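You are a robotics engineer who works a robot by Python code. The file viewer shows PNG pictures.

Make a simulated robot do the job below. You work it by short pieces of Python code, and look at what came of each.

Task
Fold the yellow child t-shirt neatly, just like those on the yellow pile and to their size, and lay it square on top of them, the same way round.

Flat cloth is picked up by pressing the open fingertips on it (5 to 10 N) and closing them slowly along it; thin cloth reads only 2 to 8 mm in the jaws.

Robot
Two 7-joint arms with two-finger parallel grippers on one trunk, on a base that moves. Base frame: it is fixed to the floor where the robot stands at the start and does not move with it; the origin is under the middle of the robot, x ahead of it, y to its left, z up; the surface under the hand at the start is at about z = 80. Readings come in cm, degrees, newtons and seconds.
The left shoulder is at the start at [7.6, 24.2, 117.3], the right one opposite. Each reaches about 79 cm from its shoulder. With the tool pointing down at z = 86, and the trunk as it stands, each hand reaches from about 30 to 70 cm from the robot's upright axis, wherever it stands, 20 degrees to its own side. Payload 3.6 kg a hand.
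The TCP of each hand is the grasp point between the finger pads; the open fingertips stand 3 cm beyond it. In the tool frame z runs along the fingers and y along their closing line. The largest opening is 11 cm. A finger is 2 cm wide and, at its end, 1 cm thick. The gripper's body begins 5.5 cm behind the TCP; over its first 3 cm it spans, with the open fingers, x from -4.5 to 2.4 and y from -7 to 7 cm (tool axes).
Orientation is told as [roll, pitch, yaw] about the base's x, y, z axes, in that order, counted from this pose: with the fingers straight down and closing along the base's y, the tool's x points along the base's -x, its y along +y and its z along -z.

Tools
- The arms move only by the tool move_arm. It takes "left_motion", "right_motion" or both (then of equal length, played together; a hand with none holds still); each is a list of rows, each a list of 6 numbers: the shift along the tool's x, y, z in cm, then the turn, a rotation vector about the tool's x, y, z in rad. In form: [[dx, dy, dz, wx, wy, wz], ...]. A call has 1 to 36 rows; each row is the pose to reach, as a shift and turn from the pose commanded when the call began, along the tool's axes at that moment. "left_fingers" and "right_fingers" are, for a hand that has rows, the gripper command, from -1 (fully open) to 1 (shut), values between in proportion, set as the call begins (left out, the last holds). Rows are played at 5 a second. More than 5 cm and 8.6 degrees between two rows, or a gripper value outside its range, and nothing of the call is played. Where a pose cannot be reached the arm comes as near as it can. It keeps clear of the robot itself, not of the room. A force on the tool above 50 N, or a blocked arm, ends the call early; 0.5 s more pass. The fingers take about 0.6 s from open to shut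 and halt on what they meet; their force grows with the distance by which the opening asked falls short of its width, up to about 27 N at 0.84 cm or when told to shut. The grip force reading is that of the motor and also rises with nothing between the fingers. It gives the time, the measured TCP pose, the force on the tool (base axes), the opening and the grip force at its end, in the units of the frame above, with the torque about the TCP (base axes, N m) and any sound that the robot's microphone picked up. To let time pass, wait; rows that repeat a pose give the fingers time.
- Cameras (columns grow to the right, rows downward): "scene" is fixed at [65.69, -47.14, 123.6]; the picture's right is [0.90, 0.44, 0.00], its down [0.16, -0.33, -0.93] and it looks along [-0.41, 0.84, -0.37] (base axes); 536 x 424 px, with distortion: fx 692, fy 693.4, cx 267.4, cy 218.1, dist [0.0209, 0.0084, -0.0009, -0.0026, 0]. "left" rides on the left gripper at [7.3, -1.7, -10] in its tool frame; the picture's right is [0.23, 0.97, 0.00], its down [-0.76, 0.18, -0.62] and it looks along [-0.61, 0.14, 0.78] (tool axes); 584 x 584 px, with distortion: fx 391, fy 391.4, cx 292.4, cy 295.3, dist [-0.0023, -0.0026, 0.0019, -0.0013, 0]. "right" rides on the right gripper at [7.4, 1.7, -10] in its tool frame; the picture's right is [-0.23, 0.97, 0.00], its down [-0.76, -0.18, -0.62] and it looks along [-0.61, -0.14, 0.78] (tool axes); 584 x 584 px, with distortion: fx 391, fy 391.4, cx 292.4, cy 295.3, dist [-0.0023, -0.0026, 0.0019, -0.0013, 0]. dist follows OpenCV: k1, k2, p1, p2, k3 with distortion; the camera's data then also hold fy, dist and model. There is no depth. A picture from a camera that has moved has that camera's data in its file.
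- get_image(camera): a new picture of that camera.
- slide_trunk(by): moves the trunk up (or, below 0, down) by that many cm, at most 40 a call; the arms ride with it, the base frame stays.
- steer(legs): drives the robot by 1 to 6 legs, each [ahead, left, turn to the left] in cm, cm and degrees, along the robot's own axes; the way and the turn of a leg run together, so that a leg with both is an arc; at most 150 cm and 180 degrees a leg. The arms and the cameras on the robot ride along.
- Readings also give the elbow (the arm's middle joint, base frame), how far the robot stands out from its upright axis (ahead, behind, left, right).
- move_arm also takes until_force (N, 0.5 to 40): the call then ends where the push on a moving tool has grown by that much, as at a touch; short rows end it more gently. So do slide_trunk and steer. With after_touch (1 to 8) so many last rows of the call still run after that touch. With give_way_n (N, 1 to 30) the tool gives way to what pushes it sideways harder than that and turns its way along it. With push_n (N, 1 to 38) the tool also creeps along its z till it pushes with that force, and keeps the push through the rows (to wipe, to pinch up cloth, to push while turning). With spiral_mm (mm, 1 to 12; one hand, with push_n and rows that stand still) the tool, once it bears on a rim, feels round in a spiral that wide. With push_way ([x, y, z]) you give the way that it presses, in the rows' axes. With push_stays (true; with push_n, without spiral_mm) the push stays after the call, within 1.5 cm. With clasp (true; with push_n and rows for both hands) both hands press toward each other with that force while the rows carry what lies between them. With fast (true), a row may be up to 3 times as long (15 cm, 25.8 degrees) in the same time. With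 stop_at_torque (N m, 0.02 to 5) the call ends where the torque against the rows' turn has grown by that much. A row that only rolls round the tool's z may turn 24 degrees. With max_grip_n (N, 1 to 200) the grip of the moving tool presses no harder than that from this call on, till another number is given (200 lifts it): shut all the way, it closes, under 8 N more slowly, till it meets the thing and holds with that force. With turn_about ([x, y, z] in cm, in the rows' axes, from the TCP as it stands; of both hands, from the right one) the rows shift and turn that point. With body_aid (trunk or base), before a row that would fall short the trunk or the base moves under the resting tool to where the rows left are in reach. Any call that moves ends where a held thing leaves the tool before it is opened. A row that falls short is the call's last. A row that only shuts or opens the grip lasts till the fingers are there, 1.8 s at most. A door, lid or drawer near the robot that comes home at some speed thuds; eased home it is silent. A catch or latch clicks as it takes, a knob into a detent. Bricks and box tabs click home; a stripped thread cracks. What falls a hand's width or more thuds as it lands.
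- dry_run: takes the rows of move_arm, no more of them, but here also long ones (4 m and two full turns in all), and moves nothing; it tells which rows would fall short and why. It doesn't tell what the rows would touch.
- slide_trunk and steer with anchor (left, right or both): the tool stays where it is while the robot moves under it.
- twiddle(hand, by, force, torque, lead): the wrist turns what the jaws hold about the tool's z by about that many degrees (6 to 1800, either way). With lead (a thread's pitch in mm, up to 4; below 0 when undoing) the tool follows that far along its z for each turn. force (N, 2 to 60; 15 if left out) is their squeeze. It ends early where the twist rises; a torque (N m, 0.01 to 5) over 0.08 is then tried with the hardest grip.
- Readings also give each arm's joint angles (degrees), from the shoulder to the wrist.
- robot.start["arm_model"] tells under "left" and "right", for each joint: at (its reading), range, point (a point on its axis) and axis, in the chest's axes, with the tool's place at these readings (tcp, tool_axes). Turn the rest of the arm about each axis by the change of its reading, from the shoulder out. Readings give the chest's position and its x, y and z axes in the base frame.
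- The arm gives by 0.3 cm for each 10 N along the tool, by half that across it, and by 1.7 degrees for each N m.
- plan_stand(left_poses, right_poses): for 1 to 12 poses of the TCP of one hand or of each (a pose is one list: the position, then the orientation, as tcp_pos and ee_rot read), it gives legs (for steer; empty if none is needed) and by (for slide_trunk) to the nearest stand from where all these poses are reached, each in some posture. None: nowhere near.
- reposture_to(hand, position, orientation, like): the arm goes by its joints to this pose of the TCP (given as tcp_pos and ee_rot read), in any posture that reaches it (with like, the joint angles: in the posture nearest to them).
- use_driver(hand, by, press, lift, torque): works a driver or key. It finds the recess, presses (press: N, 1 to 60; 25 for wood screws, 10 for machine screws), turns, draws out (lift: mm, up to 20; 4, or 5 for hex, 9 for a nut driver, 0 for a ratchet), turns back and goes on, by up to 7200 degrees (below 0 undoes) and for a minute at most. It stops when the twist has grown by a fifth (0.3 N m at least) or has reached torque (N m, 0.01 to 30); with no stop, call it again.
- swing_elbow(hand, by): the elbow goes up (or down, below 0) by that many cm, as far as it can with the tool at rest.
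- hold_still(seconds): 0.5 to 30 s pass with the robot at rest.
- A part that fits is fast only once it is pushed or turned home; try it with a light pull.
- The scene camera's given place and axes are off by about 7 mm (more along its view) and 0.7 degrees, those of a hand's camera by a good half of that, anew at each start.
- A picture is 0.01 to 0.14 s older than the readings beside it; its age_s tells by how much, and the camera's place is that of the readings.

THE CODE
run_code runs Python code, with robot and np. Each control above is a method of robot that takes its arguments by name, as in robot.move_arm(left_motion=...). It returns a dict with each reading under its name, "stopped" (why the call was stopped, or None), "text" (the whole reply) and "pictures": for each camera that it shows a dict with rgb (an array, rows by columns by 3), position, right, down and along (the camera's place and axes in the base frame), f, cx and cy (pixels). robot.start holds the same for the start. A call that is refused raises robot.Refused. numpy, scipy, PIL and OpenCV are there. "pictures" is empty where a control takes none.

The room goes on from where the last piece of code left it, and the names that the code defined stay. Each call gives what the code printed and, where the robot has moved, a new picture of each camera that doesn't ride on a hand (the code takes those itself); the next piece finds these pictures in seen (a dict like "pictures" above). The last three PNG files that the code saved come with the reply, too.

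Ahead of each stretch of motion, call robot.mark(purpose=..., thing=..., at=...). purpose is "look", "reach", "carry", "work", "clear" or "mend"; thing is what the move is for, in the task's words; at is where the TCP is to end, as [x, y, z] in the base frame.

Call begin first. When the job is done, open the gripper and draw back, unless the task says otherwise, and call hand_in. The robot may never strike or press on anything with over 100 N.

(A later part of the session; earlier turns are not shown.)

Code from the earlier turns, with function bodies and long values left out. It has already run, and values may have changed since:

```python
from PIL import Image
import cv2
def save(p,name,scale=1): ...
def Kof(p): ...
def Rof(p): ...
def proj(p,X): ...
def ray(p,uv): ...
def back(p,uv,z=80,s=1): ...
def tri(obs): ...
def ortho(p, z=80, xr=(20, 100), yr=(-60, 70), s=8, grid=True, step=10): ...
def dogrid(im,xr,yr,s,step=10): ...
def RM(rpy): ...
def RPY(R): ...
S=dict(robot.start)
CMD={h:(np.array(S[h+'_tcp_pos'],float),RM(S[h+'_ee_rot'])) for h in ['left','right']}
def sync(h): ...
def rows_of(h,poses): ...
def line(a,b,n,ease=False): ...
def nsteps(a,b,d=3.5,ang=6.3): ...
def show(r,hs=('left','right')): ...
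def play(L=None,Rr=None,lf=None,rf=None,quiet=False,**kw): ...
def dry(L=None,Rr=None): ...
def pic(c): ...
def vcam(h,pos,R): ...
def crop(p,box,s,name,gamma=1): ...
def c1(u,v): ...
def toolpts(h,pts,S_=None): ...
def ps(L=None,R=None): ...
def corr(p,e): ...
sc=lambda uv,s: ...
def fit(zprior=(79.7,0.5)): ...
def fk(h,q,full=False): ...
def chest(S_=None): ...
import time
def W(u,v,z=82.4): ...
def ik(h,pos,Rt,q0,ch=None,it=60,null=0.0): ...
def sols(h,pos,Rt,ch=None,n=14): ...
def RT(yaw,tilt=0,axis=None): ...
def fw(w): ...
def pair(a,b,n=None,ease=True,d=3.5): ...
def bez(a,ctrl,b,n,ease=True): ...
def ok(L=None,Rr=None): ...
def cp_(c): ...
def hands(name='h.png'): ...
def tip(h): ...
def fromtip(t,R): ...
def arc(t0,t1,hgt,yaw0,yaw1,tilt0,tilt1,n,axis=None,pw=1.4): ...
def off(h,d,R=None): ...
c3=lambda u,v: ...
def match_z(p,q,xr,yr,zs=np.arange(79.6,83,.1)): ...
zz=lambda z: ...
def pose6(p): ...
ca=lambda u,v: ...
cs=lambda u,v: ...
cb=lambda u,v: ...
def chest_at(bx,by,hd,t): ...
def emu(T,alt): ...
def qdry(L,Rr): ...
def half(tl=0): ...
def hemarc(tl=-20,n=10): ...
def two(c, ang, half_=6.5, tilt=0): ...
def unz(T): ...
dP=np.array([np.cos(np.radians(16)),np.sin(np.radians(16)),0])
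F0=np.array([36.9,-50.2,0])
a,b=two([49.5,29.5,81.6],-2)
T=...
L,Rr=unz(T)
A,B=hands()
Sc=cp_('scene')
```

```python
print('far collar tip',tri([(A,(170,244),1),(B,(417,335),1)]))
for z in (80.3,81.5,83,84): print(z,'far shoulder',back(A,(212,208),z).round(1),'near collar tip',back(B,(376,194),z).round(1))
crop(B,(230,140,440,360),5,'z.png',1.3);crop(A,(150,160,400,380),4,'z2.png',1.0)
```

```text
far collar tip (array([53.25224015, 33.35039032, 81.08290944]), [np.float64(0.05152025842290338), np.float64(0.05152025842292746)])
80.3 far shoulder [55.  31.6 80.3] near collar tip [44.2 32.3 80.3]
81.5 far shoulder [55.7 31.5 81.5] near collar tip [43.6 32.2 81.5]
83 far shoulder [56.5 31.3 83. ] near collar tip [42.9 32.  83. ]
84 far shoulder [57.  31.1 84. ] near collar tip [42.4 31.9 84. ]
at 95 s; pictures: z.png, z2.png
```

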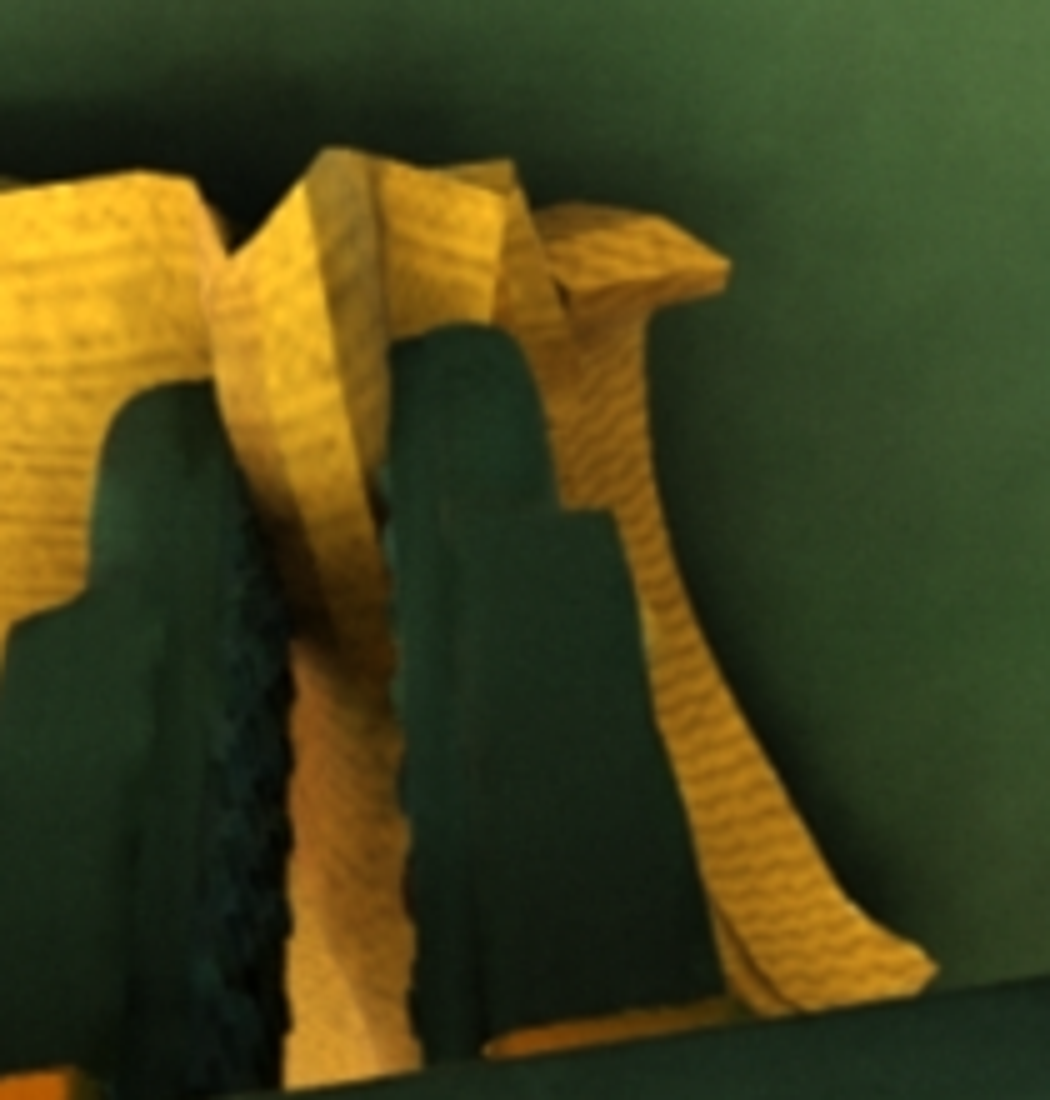

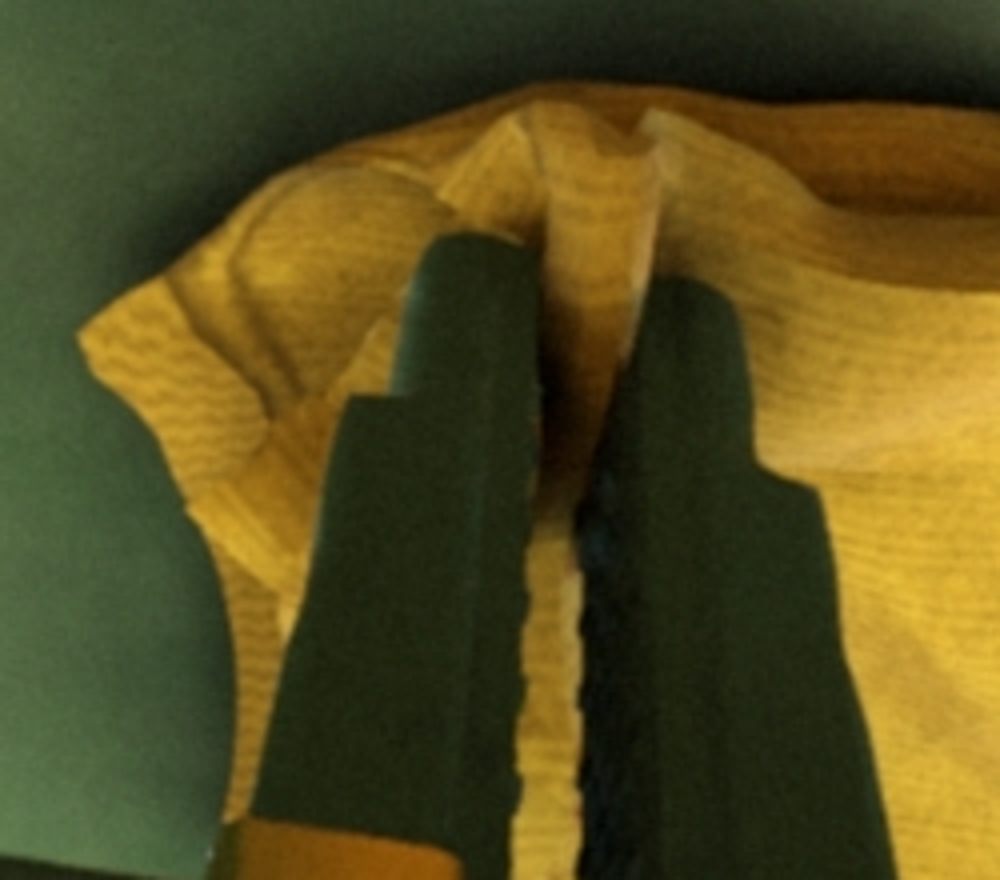

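```python
sync('left');sync('right')
robot.mark(purpose='mend',thing='folded yellow t-shirt, far shoulder corner missed by the pinch',at=[55.9,29.2,84])
T=[two([49.45,y,z],-2.2) for y,z in [(28.9,83.2),(29.3,81.9),(29.5,81.1),(29.5,80.9)]]
L,Rr=unz(T);play(L,Rr,1,1)
play(L=[off('left',(0,0,.5)),off('left',(0,.1,1.2)),off('left',(0,.2,1.8)),off('left',(0,.2,2.2))],lf=fw(6))
A,B=hands();Sc=cp_('scene');crop(Sc,(270,200,536,424),4,'s.png')
Image.fromarray(np.hstack([ortho(A,80.8,(45,63),(20,38),32,step=5),ortho(B,80.8,(37,55),(20,38),32,step=5)])).save('o.png')
```

```text
t 95.6 stopped None
  left [55.98, 29.2, 84.08] [0.1, -0.2, 177.6] F [-0.2, -0.7, 4.2] w 0.69 g 20.2 elb [37.28, 51.29, 103.0] q [79.5, 14.8, -74.8, 73.1, 104.6, -113.1, -90.2]
  right [42.9, 29.8, 83.93] [-0.4, -0.1, -2.1] F [0.1, -0.8, 2.8] w 0.97 g 25.7 elb [39.17, 2.21, 110.59] q [96.8, -3.1, -105.0, 84.3, 113.5, -89.7, 117.0]
t 97.2 stopped None
  left [55.93, 29.43, 86.12] [0.1, -0.2, 177.7] F [0.2, 0.0, 0.1] w 5.98 g 0.0 elb [37.59, 51.81, 104.12] q [81.6, 15.8, -74.7, 75.1, 107.9, -115.5, -87.9]
at 97 s; pictures: scene, h.png, s.png, o.png
```

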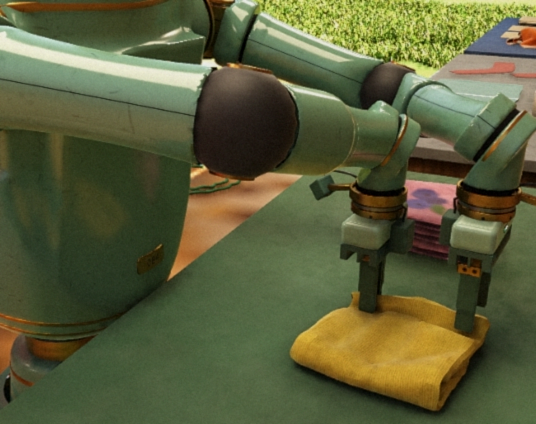

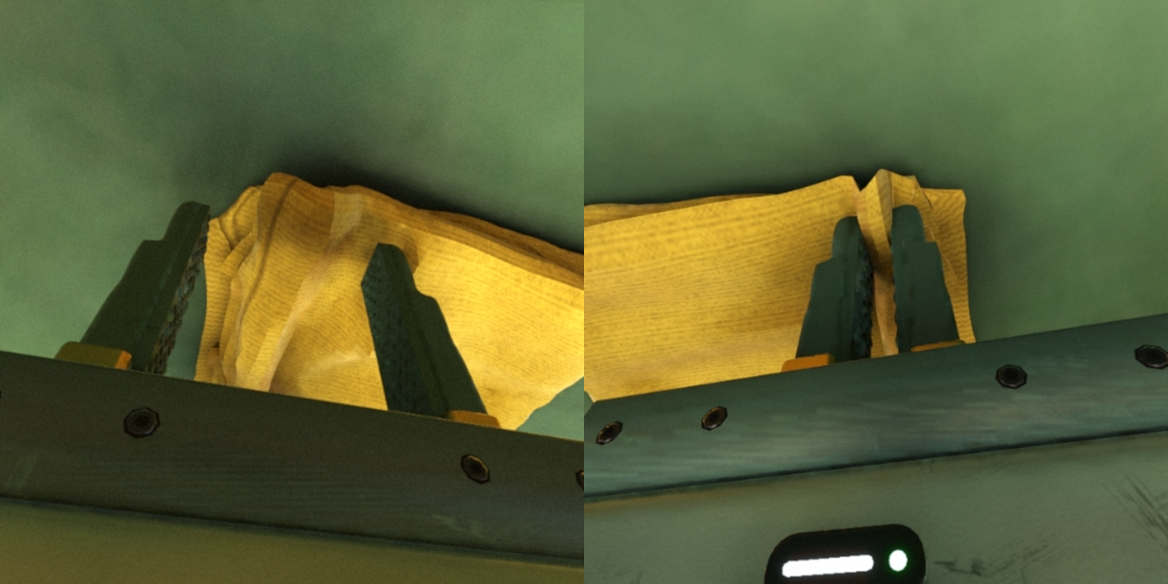

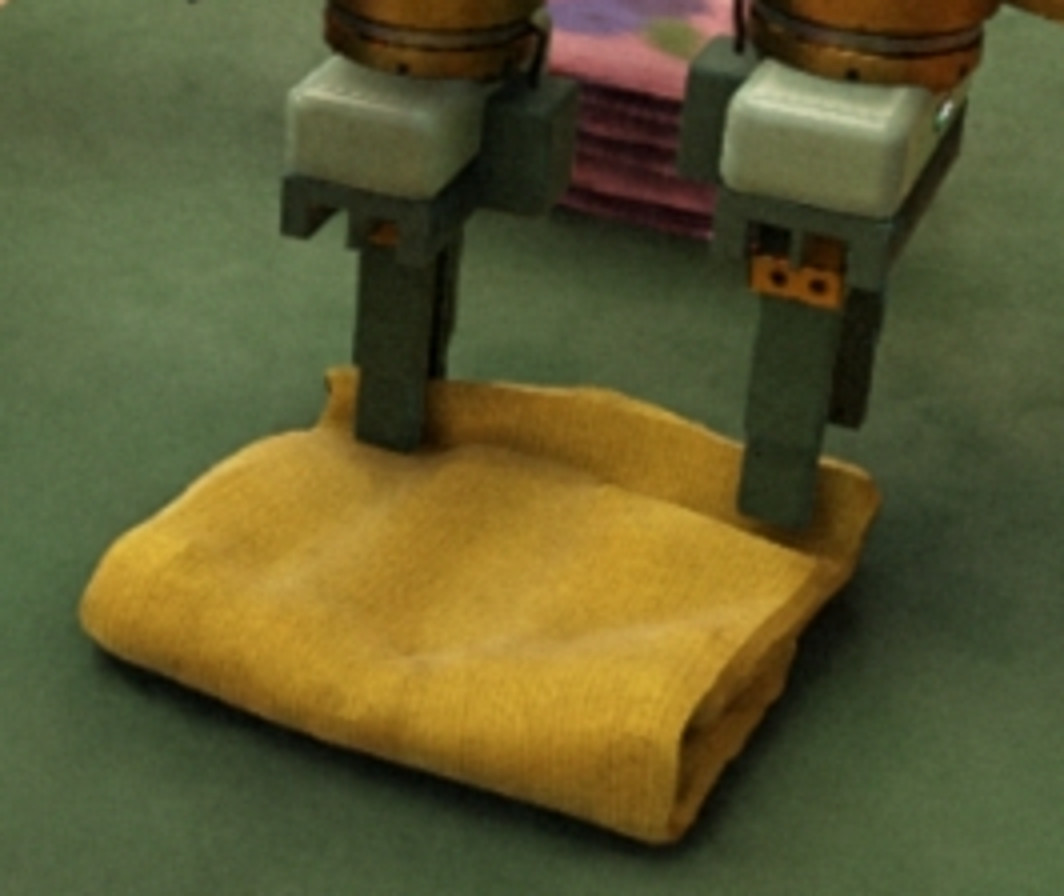

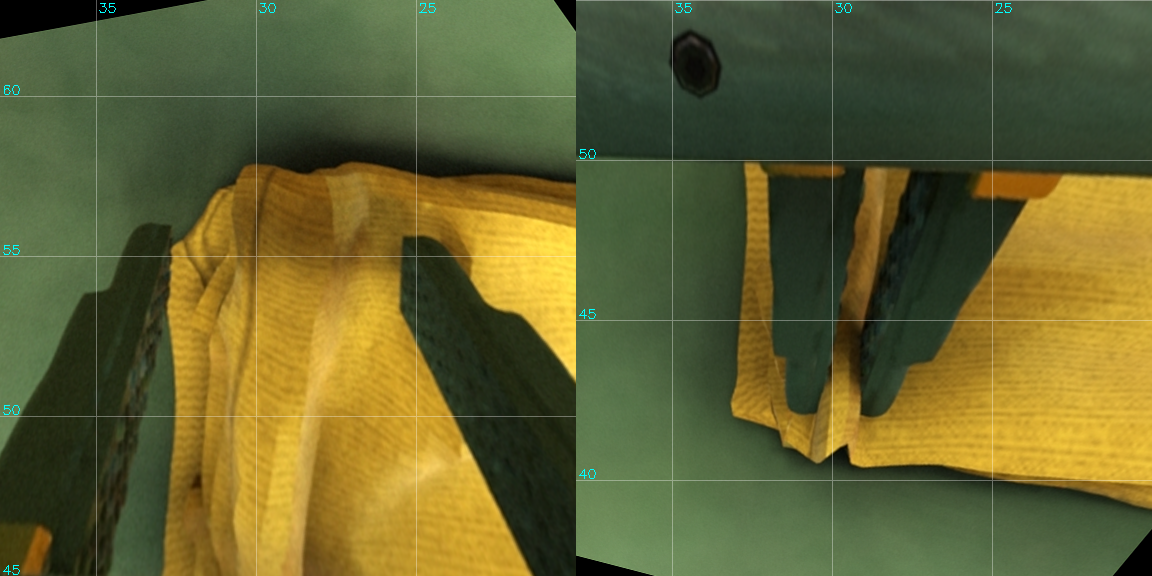

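```python
sync('left')
e_=np.array([np.cos(np.radians(-2.2)),np.sin(np.radians(-2.2)),0])
RLp=RT(-182.2,-3,e_);print('closing axis',RLp[:,1])
g=fromtip([55.6,28.0,81.5],RLp)
play(L=[fromtip([55.7,28.5,83.1],RT(-182.2,-2,e_)),fromtip([55.6,28.0,82.9],RLp),fromtip([55.6,28.0,82.2],RLp),g],lf=fw(4.9))
r=play(L=[CMD['left']]*7,push_n=10)
A0,B0=hands('h0.png')
r=play(L=[CMD['left']]*5,lf=1,push_n=10,max_grip_n=7.5)
r=play(L=[CMD['left']]*4,lf=1,push_n=8,max_grip_n=200)
A,B=hands();Sc=cp_('scene');crop(Sc,(270,200,536,424),4,'s.png')
```

```text
closing axis [-0.0383352  -0.99789346  0.05233596]
t 98.4 stopped None
  left [55.62, 28.09, 84.46] [3.0, 0.3, 177.7] F [0.2, 0.2, 0.3] w 4.88 g 0.1 elb [37.2, 51.51, 102.71] q [78.8, 15.1, -73.5, 75.1, 104.3, -111.3, -90.1]
t 100.1 stopped None
  left [55.59, 28.08, 83.46] [2.9, 0.4, 177.7] F [-0.6, 0.6, 9.9] w 4.86 g 0.2 elb [37.0, 51.28, 102.1] q [77.7, 14.7, -73.6, 74.2, 102.5, -110.0, -91.2]
t 103.7 stopped None
  left [55.65, 28.01, 83.43] [2.8, 0.5, 178.0] F [-0.1, 0.7, 10.2] w 2.57 g 4.7 elb [37.0, 51.18, 102.2] q [77.8, 14.6, -73.6, 74.0, 102.4, -110.1, -90.9]
t 105.2 stopped None
  left [55.63, 28.06, 83.56] [2.8, 0.3, 177.9] F [-0.5, 1.1, 8.2] w 1.04 g 26.6 elb [37.0, 51.18, 102.2] q [77.9, 14.6, -73.6, 74.0, 102.8, -110.3, -90.9]
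at 107 s; pictures: scene, h0.png, h.png, s.png
```

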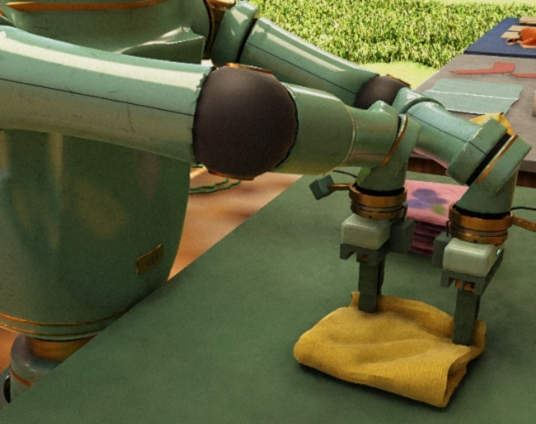

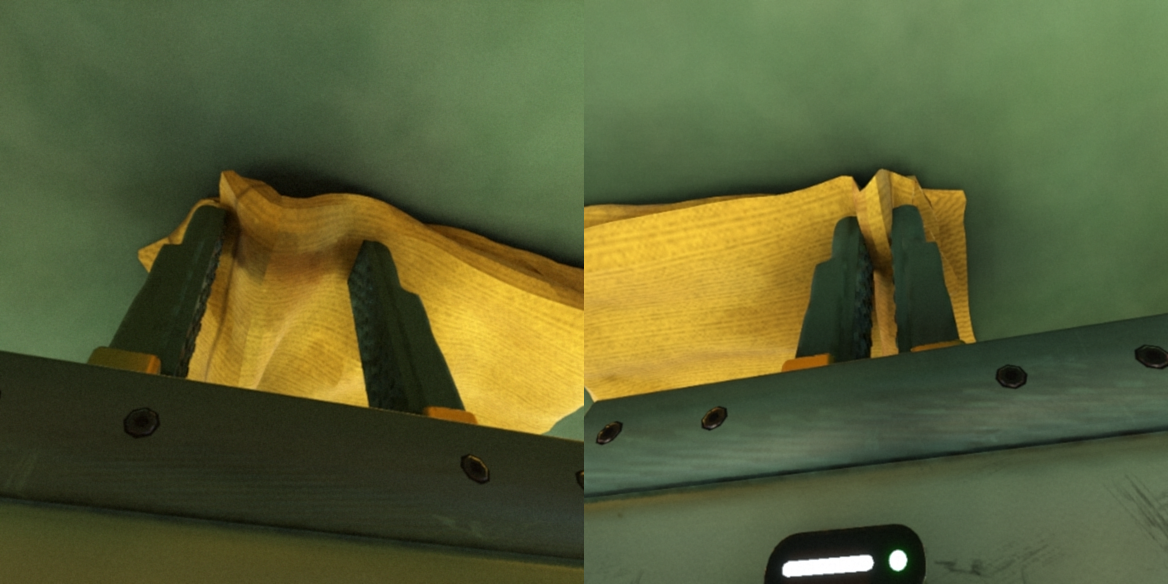

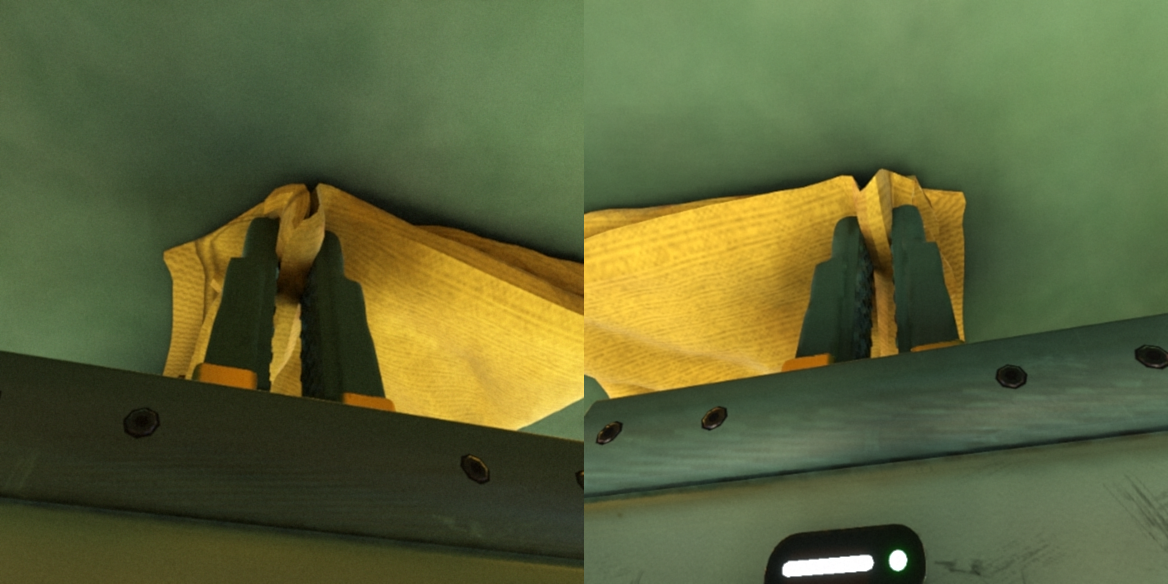

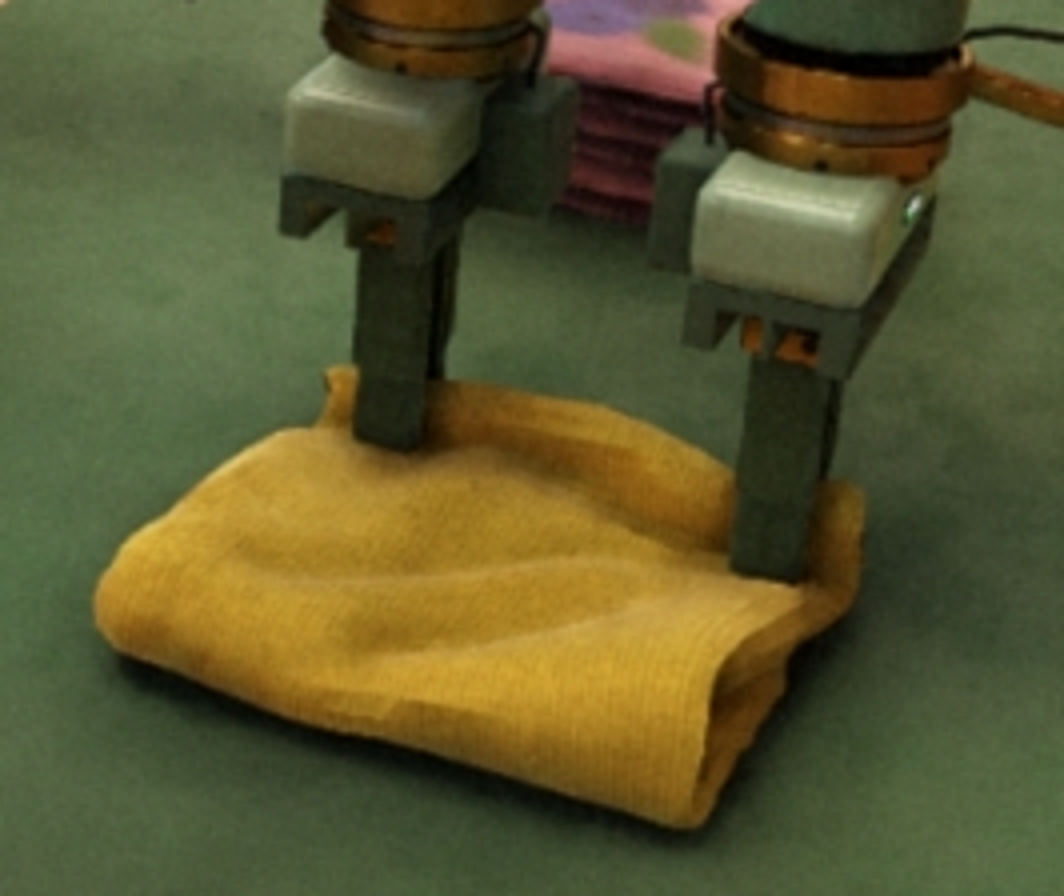

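```python
robot.mark(purpose='carry',thing='folded yellow t-shirt',at=[50,-40,87])
prof=[(0,0,.5),(0,-.2,1.6),(0,-.6,3),(0,-1.2,4.4),(0,-1.8,5.4)]
L=[off('left',np.array(d)+[.06*(i+1),0,.2]) for i,d in enumerate(prof)];Rr=[off('right',d) for d in prof]
r=play(L,Rr,1,1)
A,B=hands();Sc=cp_('scene');crop(Sc,(270,200,536,424),4,'s.png')
```

```text
t 108.8 stopped None
  left [55.93, 26.24, 88.76] [2.8, 0.2, 177.9] F [-0.5, -0.1, 0.0] w 0.97 g 26.3 elb [38.28, 49.99, 105.31] q [84.1, 12.4, -73.8, 74.0, 110.5, -115.9, -85.4]
  right [42.99, 28.0, 89.29] [-0.3, 0.0, -2.2] F [0.4, -0.2, -0.2] w 0.97 g 25.6 elb [39.62, 0.01, 114.5] q [103.8, 1.1, -102.5, 90.8, 120.3, -93.0, 119.2]
at 109 s; pictures: scene, h.png, s.png
```

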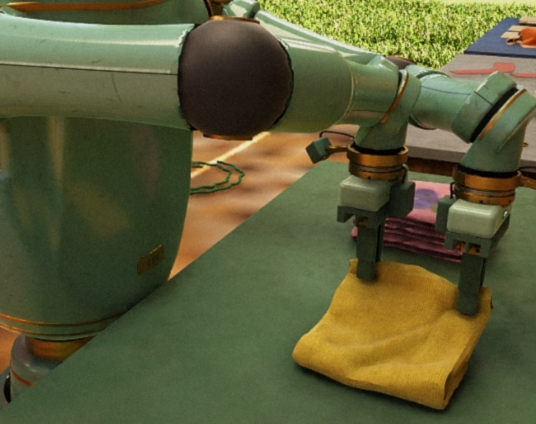

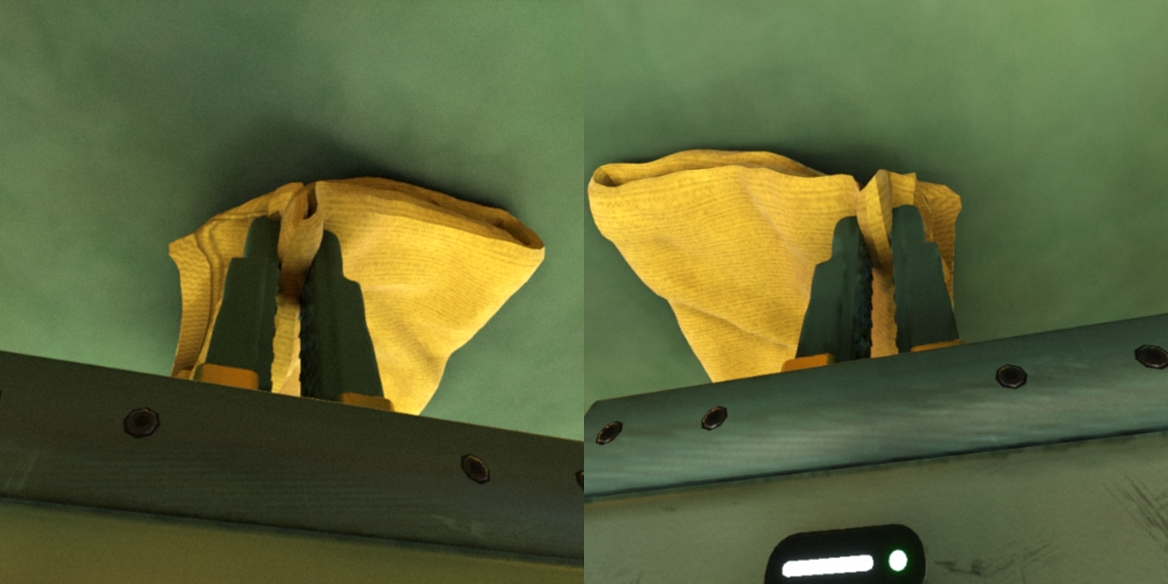

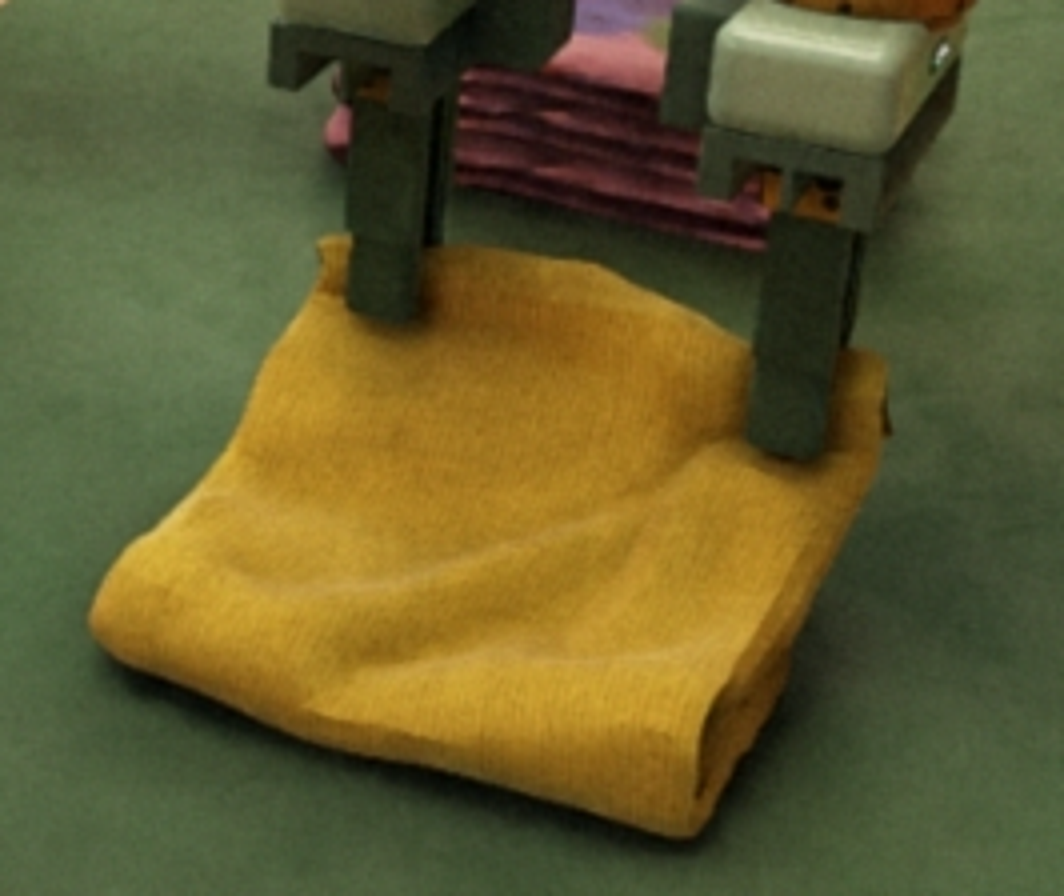

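```python
sync('left');sync('right')
def two2(c,ang,dz=1.8,half_=6.5,tilt=0,dl=0):
    e=np.array([np.cos(np.radians(ang)),np.sin(np.radians(ang)),0]);f=np.array([e[1],-e[0],0])
    c=np.asarray(c,float)
    return fromtip(c+half_*e-zz(dz/2)-f*dl/2,RT(ang-180,tilt,e)),fromtip(c-half_*e+zz(dz/2)+f*dl/2,RT(ang,tilt,e))
a,b=two2([49.2,16.3,95.2],-2.2)
L=bez(CMD['left'],[CMD['left'][0]+[0,-3,6]],a,7,False);Rr=bez(CMD['right'],[CMD['right'][0]+[0,-3.5,7]],b,7,False)
T=[two2([49.1,15.5,97.6],-2),two2([48.7,15.3,99.8],1),two2([48,15.4,101.4],6),two2([47.2,15.6,102.2],12),two2([46.5,15.8,102.4],17)]
l,r_=unz(T);L+=l;Rr+=r_
if ok(L,Rr):
    r=play(L,Rr,1,1)
    A,B=hands();Sc=cp_('scene');crop(Sc,(250,120,536,424),3,'s.png')
```

```text
every row is in reach
t 111.9 stopped None
  left [52.66, 17.7, 104.51] [0.0, -0.2, -163.5] F [-0.3, -0.6, -0.1] w 0.97 g 26.4 elb [39.2, 42.7, 117.59] q [107.5, -0.9, -79.8, 66.0, 137.3, -127.4, -50.5]
  right [40.3, 13.75, 106.19] [0.2, 0.1, 17.0] F [0.4, 0.0, -0.3] w 0.94 g 25.0 elb [35.01, -14.7, 124.39] q [123.4, 28.7, -92.5, 114.2, 146.2, -108.7, 102.8]
at 114 s; pictures: scene, h.png, s.png
```

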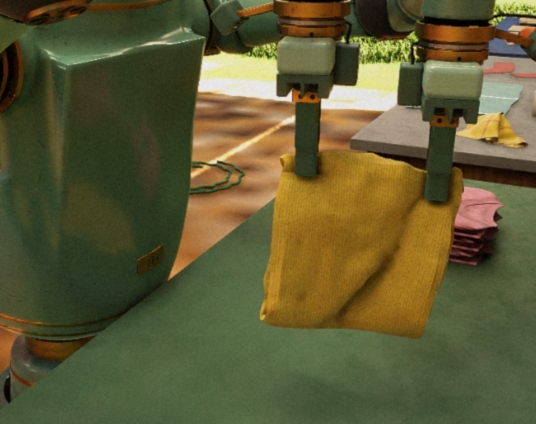

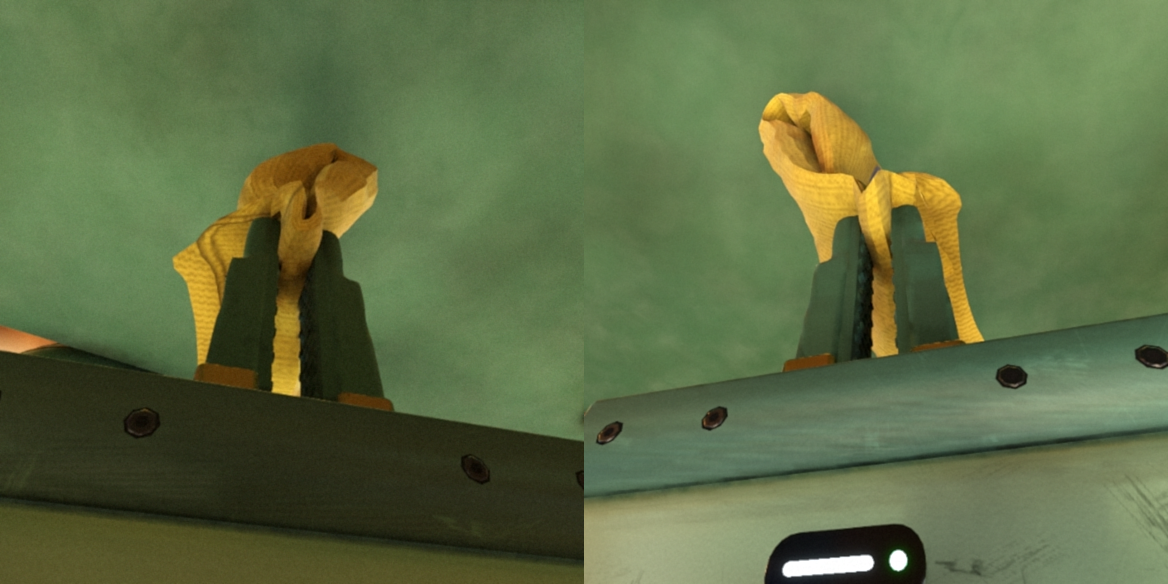

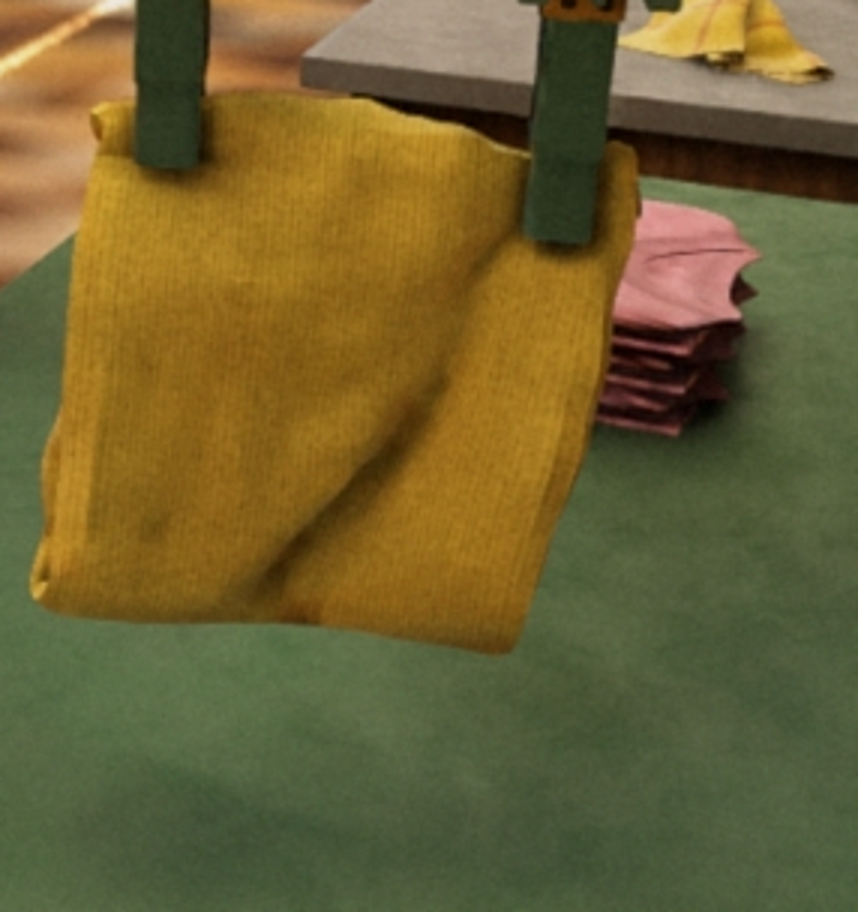

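```python
def inplane(p,uv,c,ang,o=0):
    e=np.array([np.cos(np.radians(ang)),np.sin(np.radians(ang)),0]);n=np.array([-e[1],e[0],0])
    d=ray(p,uv);t=((np.asarray(c)+o*n-p['position'])@n)/(d@n);Xp=p['position']+t*d
    return np.round([(Xp-c)@e,Xp[2]],1)
c=(tip('left')+tip('right'))/2;print(c,tip('left'),tip('right'))
cs=lambda u,v:(250+(u+.5)/3-.5,120+(v+.5)/3-.5)
for n,uv,o in [('tipR',(167,168),-1.5),('tipL',(560,243),-1.5),('botR',(45,608),-1.5),('botL',(512,652),-1.5),('botmid',(290,622),-1),('topR',(92,110),0),('topL',(635,148),0),('midR',(63,380),0),('midL',(590,430),0)]: print(n,inplane(Sc,cs(*uv),c,17,o))
print('botR tri',tri([(Sc,cs(38,590),1),(B,(180,110),1)]));print('botL tri',tri([(Sc,cs(514,645),1),(A,(377,168),1)]))
```

```text
[ 46.5  15.8 102.4] [ 52.71598091  17.70041608 101.5       ] [ 40.28401909  13.89958392 103.3       ]
tipR [ -6.1 103.2]
tipL [  6.6 101.4]
botR [-10.   86.5]
botL [ 6.4 86.4]
botmid [-1.3 86.5]
topR [ -8.8 104.5]
topL [  8.8 104.2]
midR [-9.7 94.7]
midL [ 8.4 94.3]
botR tri (array([39.45231245,  6.70653727, 90.13721656]), [np.float64(0.013157507277133034), np.float64(0.013157507277137197)])
botL tri (array([53.9559476 , 12.14446817, 89.04289126]), [np.float64(0.045290965134574056), np.float64(0.04529096513457042)])
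at 114 s; pictures: none, as the robot has not moved
```

```python
A,B=hands();Sc=cp_('scene');crop(Sc,(250,120,536,424),3,'s.png')
```

```text
at 118 s; pictures: h.png, s.png
```

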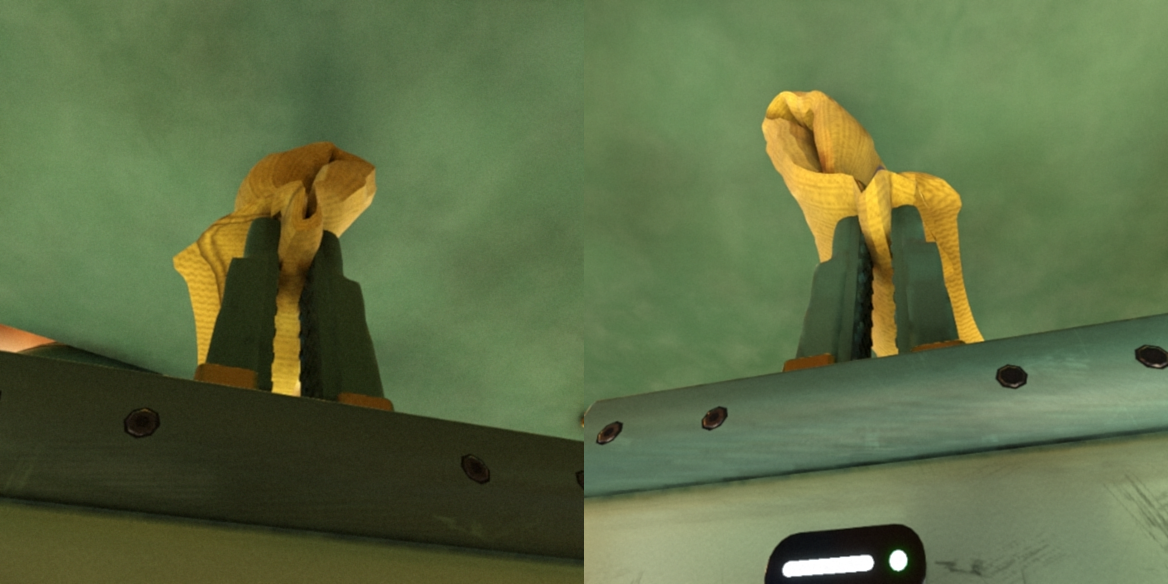

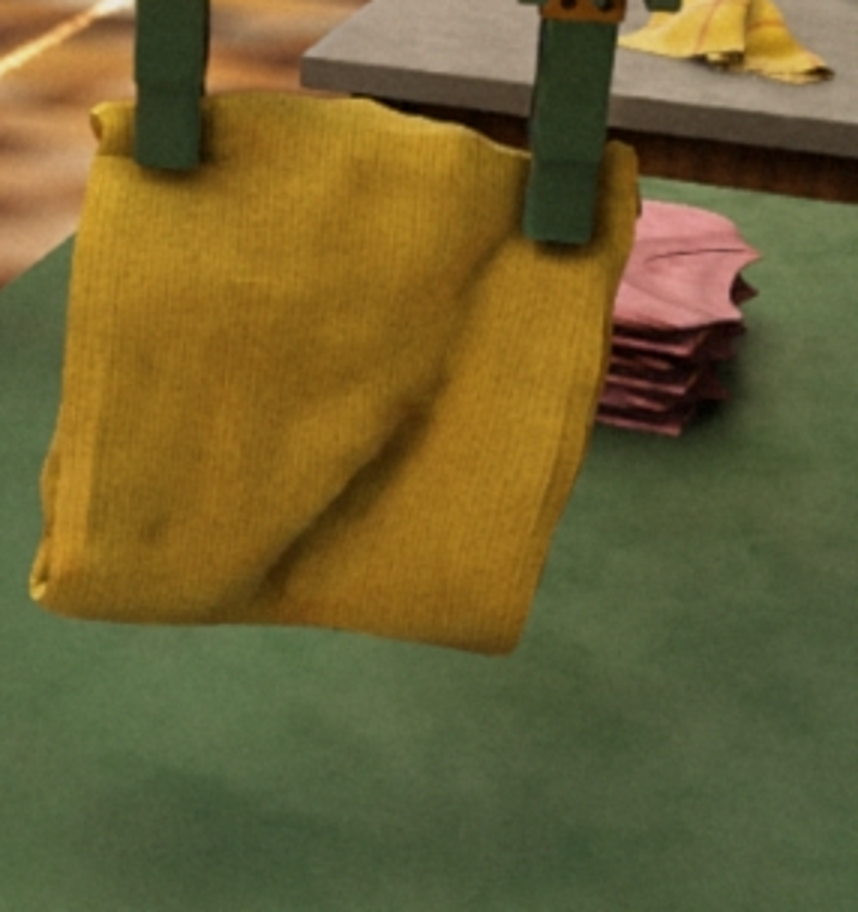

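```python
n=18;T=[]
for i in range(1,n+1):
    t=i/n;t=.6*t+.4*(1-np.cos(np.pi*t))/2
    T.append(two2(np.array([46.5,15.8,102.4])+t*np.array([-6.5,-1,0]),17+89*t,dz=1.8-1.1*min(1,2*t),tilt=20*t))
L,Rr=unz(T)
if ok(L,Rr):
    r=play(L,Rr,1,1);print(r['stands out'])
    time.sleep(1.5)
    A,B=hands();Sc=cp_('scene');crop(Sc,(180,100,466,424),3,'s.png')
```

```text
right hand would fall short: row 17, 18 (row 17: joint 5 at its end (1 is at the shoulder); short by 0.4 cm and 5.0 degrees; the last pose is in reach with the trunk moved by -5.0 cm; with body_aid the robot looks for a place from which the rows are in reach)
at 120 s; pictures: scene
```

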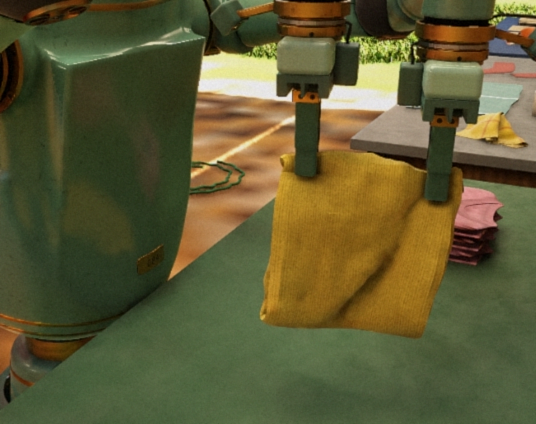

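```python
def turn(cend,tl,n=18):
    T=[];c0=np.array([46.5,15.8,102.4])
    for i in range(1,n+1):
        t=i/n;t=.6*t+.4*(1-np.cos(np.pi*t))/2
        T.append(two2(c0+t*(np.array(cend)-c0),17+89*t,dz=1.8-1.1*min(1,2*t),tilt=tl*t))
    return T
for by in (-38,-44):
  for tl in (10,14,18):
    for xs in (-4,):
        pe=F0+xs*dP+zz(101);cend=[pe[0]-1.1+5,pe[1]-by+21.6+1.4,101]
        T=turn(cend,tl,9);l0,r0=unz(T)
        lay=[two2(F0+s*dP+zz(z),106,dz=.7,tilt=t) for s,z,t in [(1,101,tl),(-3,99,tl),(2,97,tl+3),(8,94,tl+6),(13,89,26),(15,84.7,28)]]
        alt=chest_at(0.5,by,0,-3.8);l,r_=unz(lay)
        print(by,tl,np.round(cend,1),qdry(l0+emu(l,alt),r0+emu(r_,alt))[:260])
```

```text
-38 10 [ 37.    9.7 101. ] every row is in reach
-38 14 [ 37.    9.7 101. ] every row is in reach
-38 18 [ 37.    9.7 101. ] every row is in reach
-44 10 [ 37.   15.7 101. ] every row is in reach
-44 14 [ 37.   15.7 101. ] every row is in reach
-44 18 [ 37.   15.7 101. ] every row is in reach
at 120 s; pictures: scene
```

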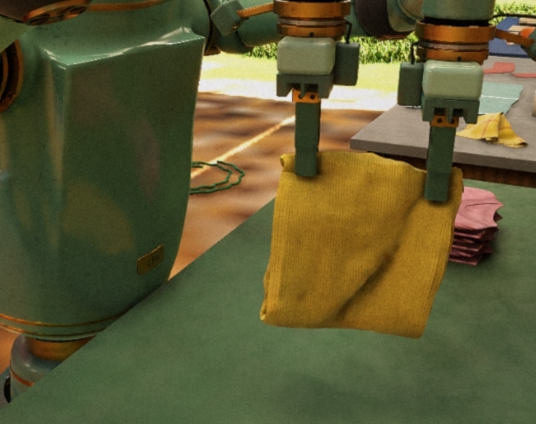

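```python
L,Rr=unz(turn([34.5,11,101],18))
if ok(L,Rr):
    r=play(L,Rr,1,1);print(r['stands out'],r['chest position'])
    time.sleep(1.5)
    A,B=hands();Sc=cp_('scene');crop(Sc,(100,100,386,424),3,'s.png')
```

```text
every row is in reach
t 124.1 stopped None
  left [33.61, 17.69, 103.5] [-18.1, -0.3, -74.2] F [0.5, -1.2, -0.3] w 0.91 g 24.4 elb [36.89, 47.89, 126.3] q [126.2, 8.6, -100.4, 104.1, 156.4, -87.5, 37.9]
  right [37.28, 4.97, 104.09] [18.3, -0.3, 106.0] F [-0.3, 1.5, 0.0] w 0.87 g 22.7 elb [32.6, -20.5, 121.4] q [119.7, 40.9, -95.3, 116.2, 164.2, -123.1, 12.6]
[50.0, 28.0, 32.0, 49.0] [6.49, 21.88, 113.88]
at 127 s; pictures: scene, h.png, s.png
```

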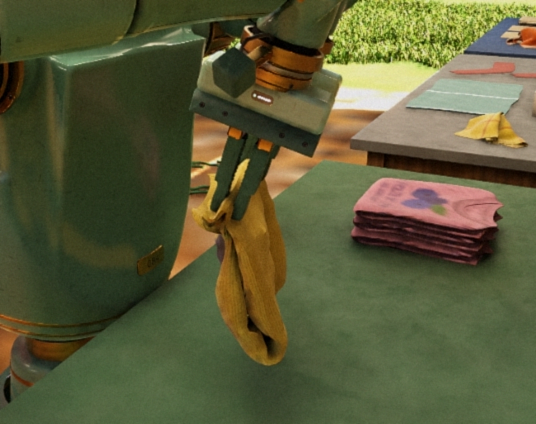

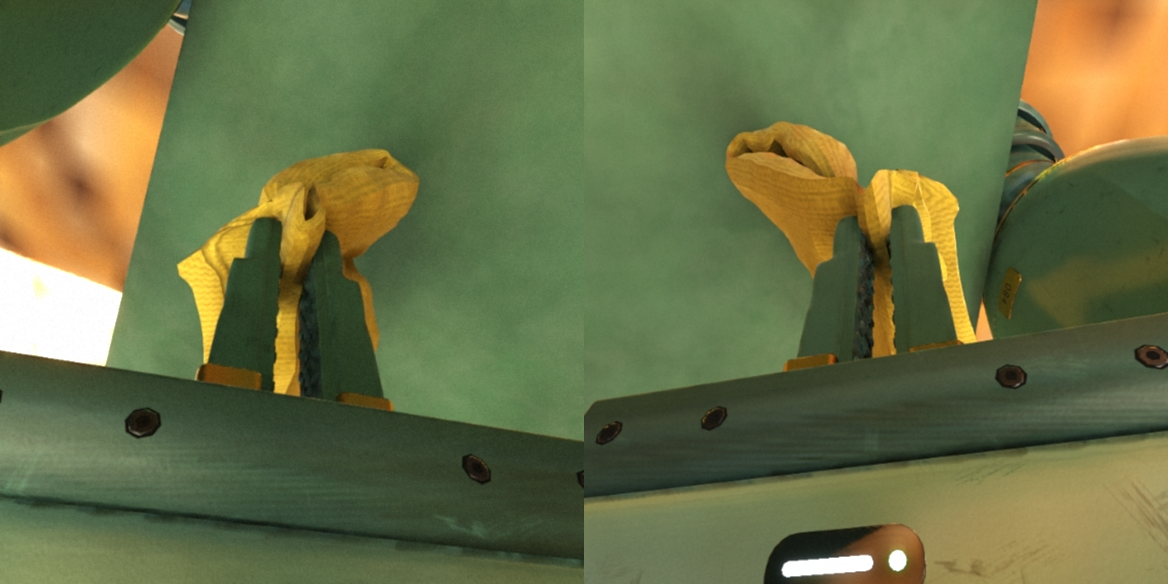

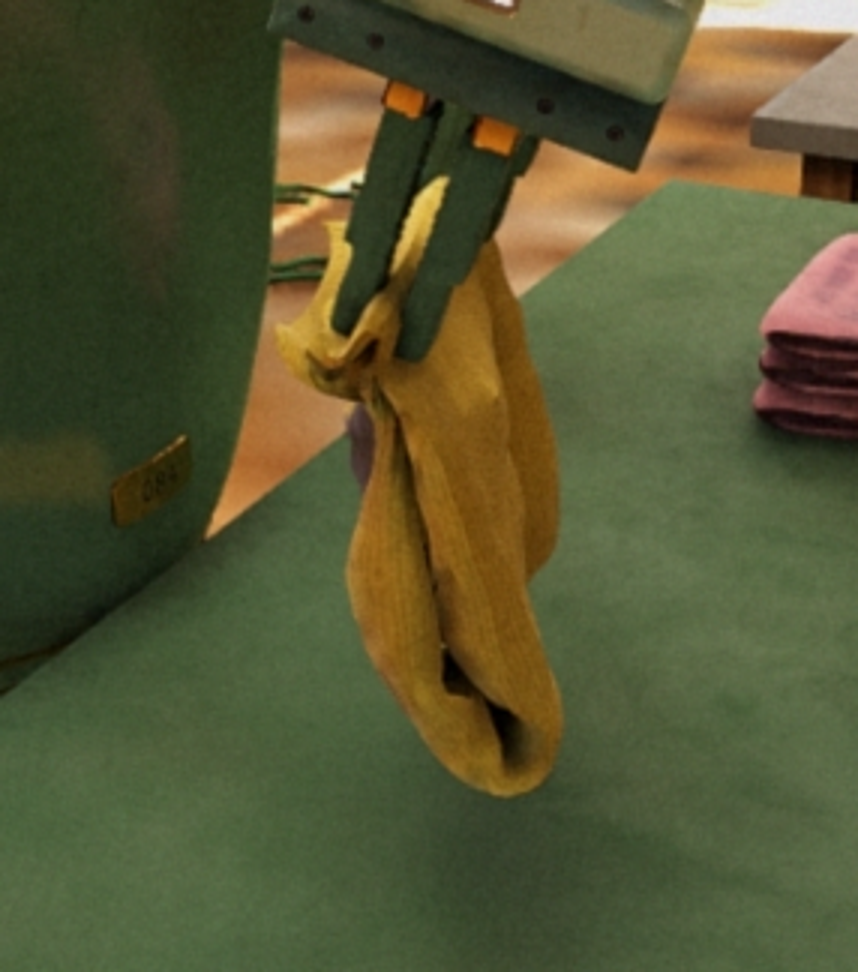

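```python
print('botR',tri([(Sc,(272,359),1),(B,(150,140),1)]))
robot.mark(purpose='carry',thing='folded yellow t-shirt, to the yellow pile',at=[35,-44,103.5])
r=robot.steer(legs=[[0,-61.5,0]]);S.update(r);show(r);print(r['robot x, y, heading'],r['chest position']);sync('left');sync('right')
A,B=hands()
Image.fromarray(np.hstack([ortho(A,82.5,(25,65),(-68,-28),15,step=5),ortho(B,82.5,(25,65),(-68,-28),15,step=5)])).save('o.png')
print(tip('left'),tip('right'))
```

```text
botR (array([41.32074187,  4.57945869, 86.99843508]), [np.float64(0.20855370152769576), np.float64(0.20855370152769231)])
t 130.4 stopped None
  left [33.55, -44.24, 103.55] [-18.0, -0.3, -74.4] F [0.6, -1.2, -0.4] w 0.91 g 24.5 elb [36.89, -14.0, 126.3] q [126.2, 8.4, -100.3, 104.0, 156.5, -87.7, 37.9]
  right [37.18, -56.91, 104.08] [18.2, -0.4, 105.8] F [-0.6, 1.2, -0.3] w 0.87 g 22.5 elb [32.5, -82.27, 121.29] q [119.7, 41.0, -95.3, 116.2, 164.2, -123.1, 12.7]
[-0.52, -39.98, -0.0] [6.43, -39.91, 113.9]
[ 32.66111661 -44.50369116 100.69686956] [ 36.27297987 -57.14598359 101.2301533 ]
at 131 s; pictures: scene, h.png, o.png
```

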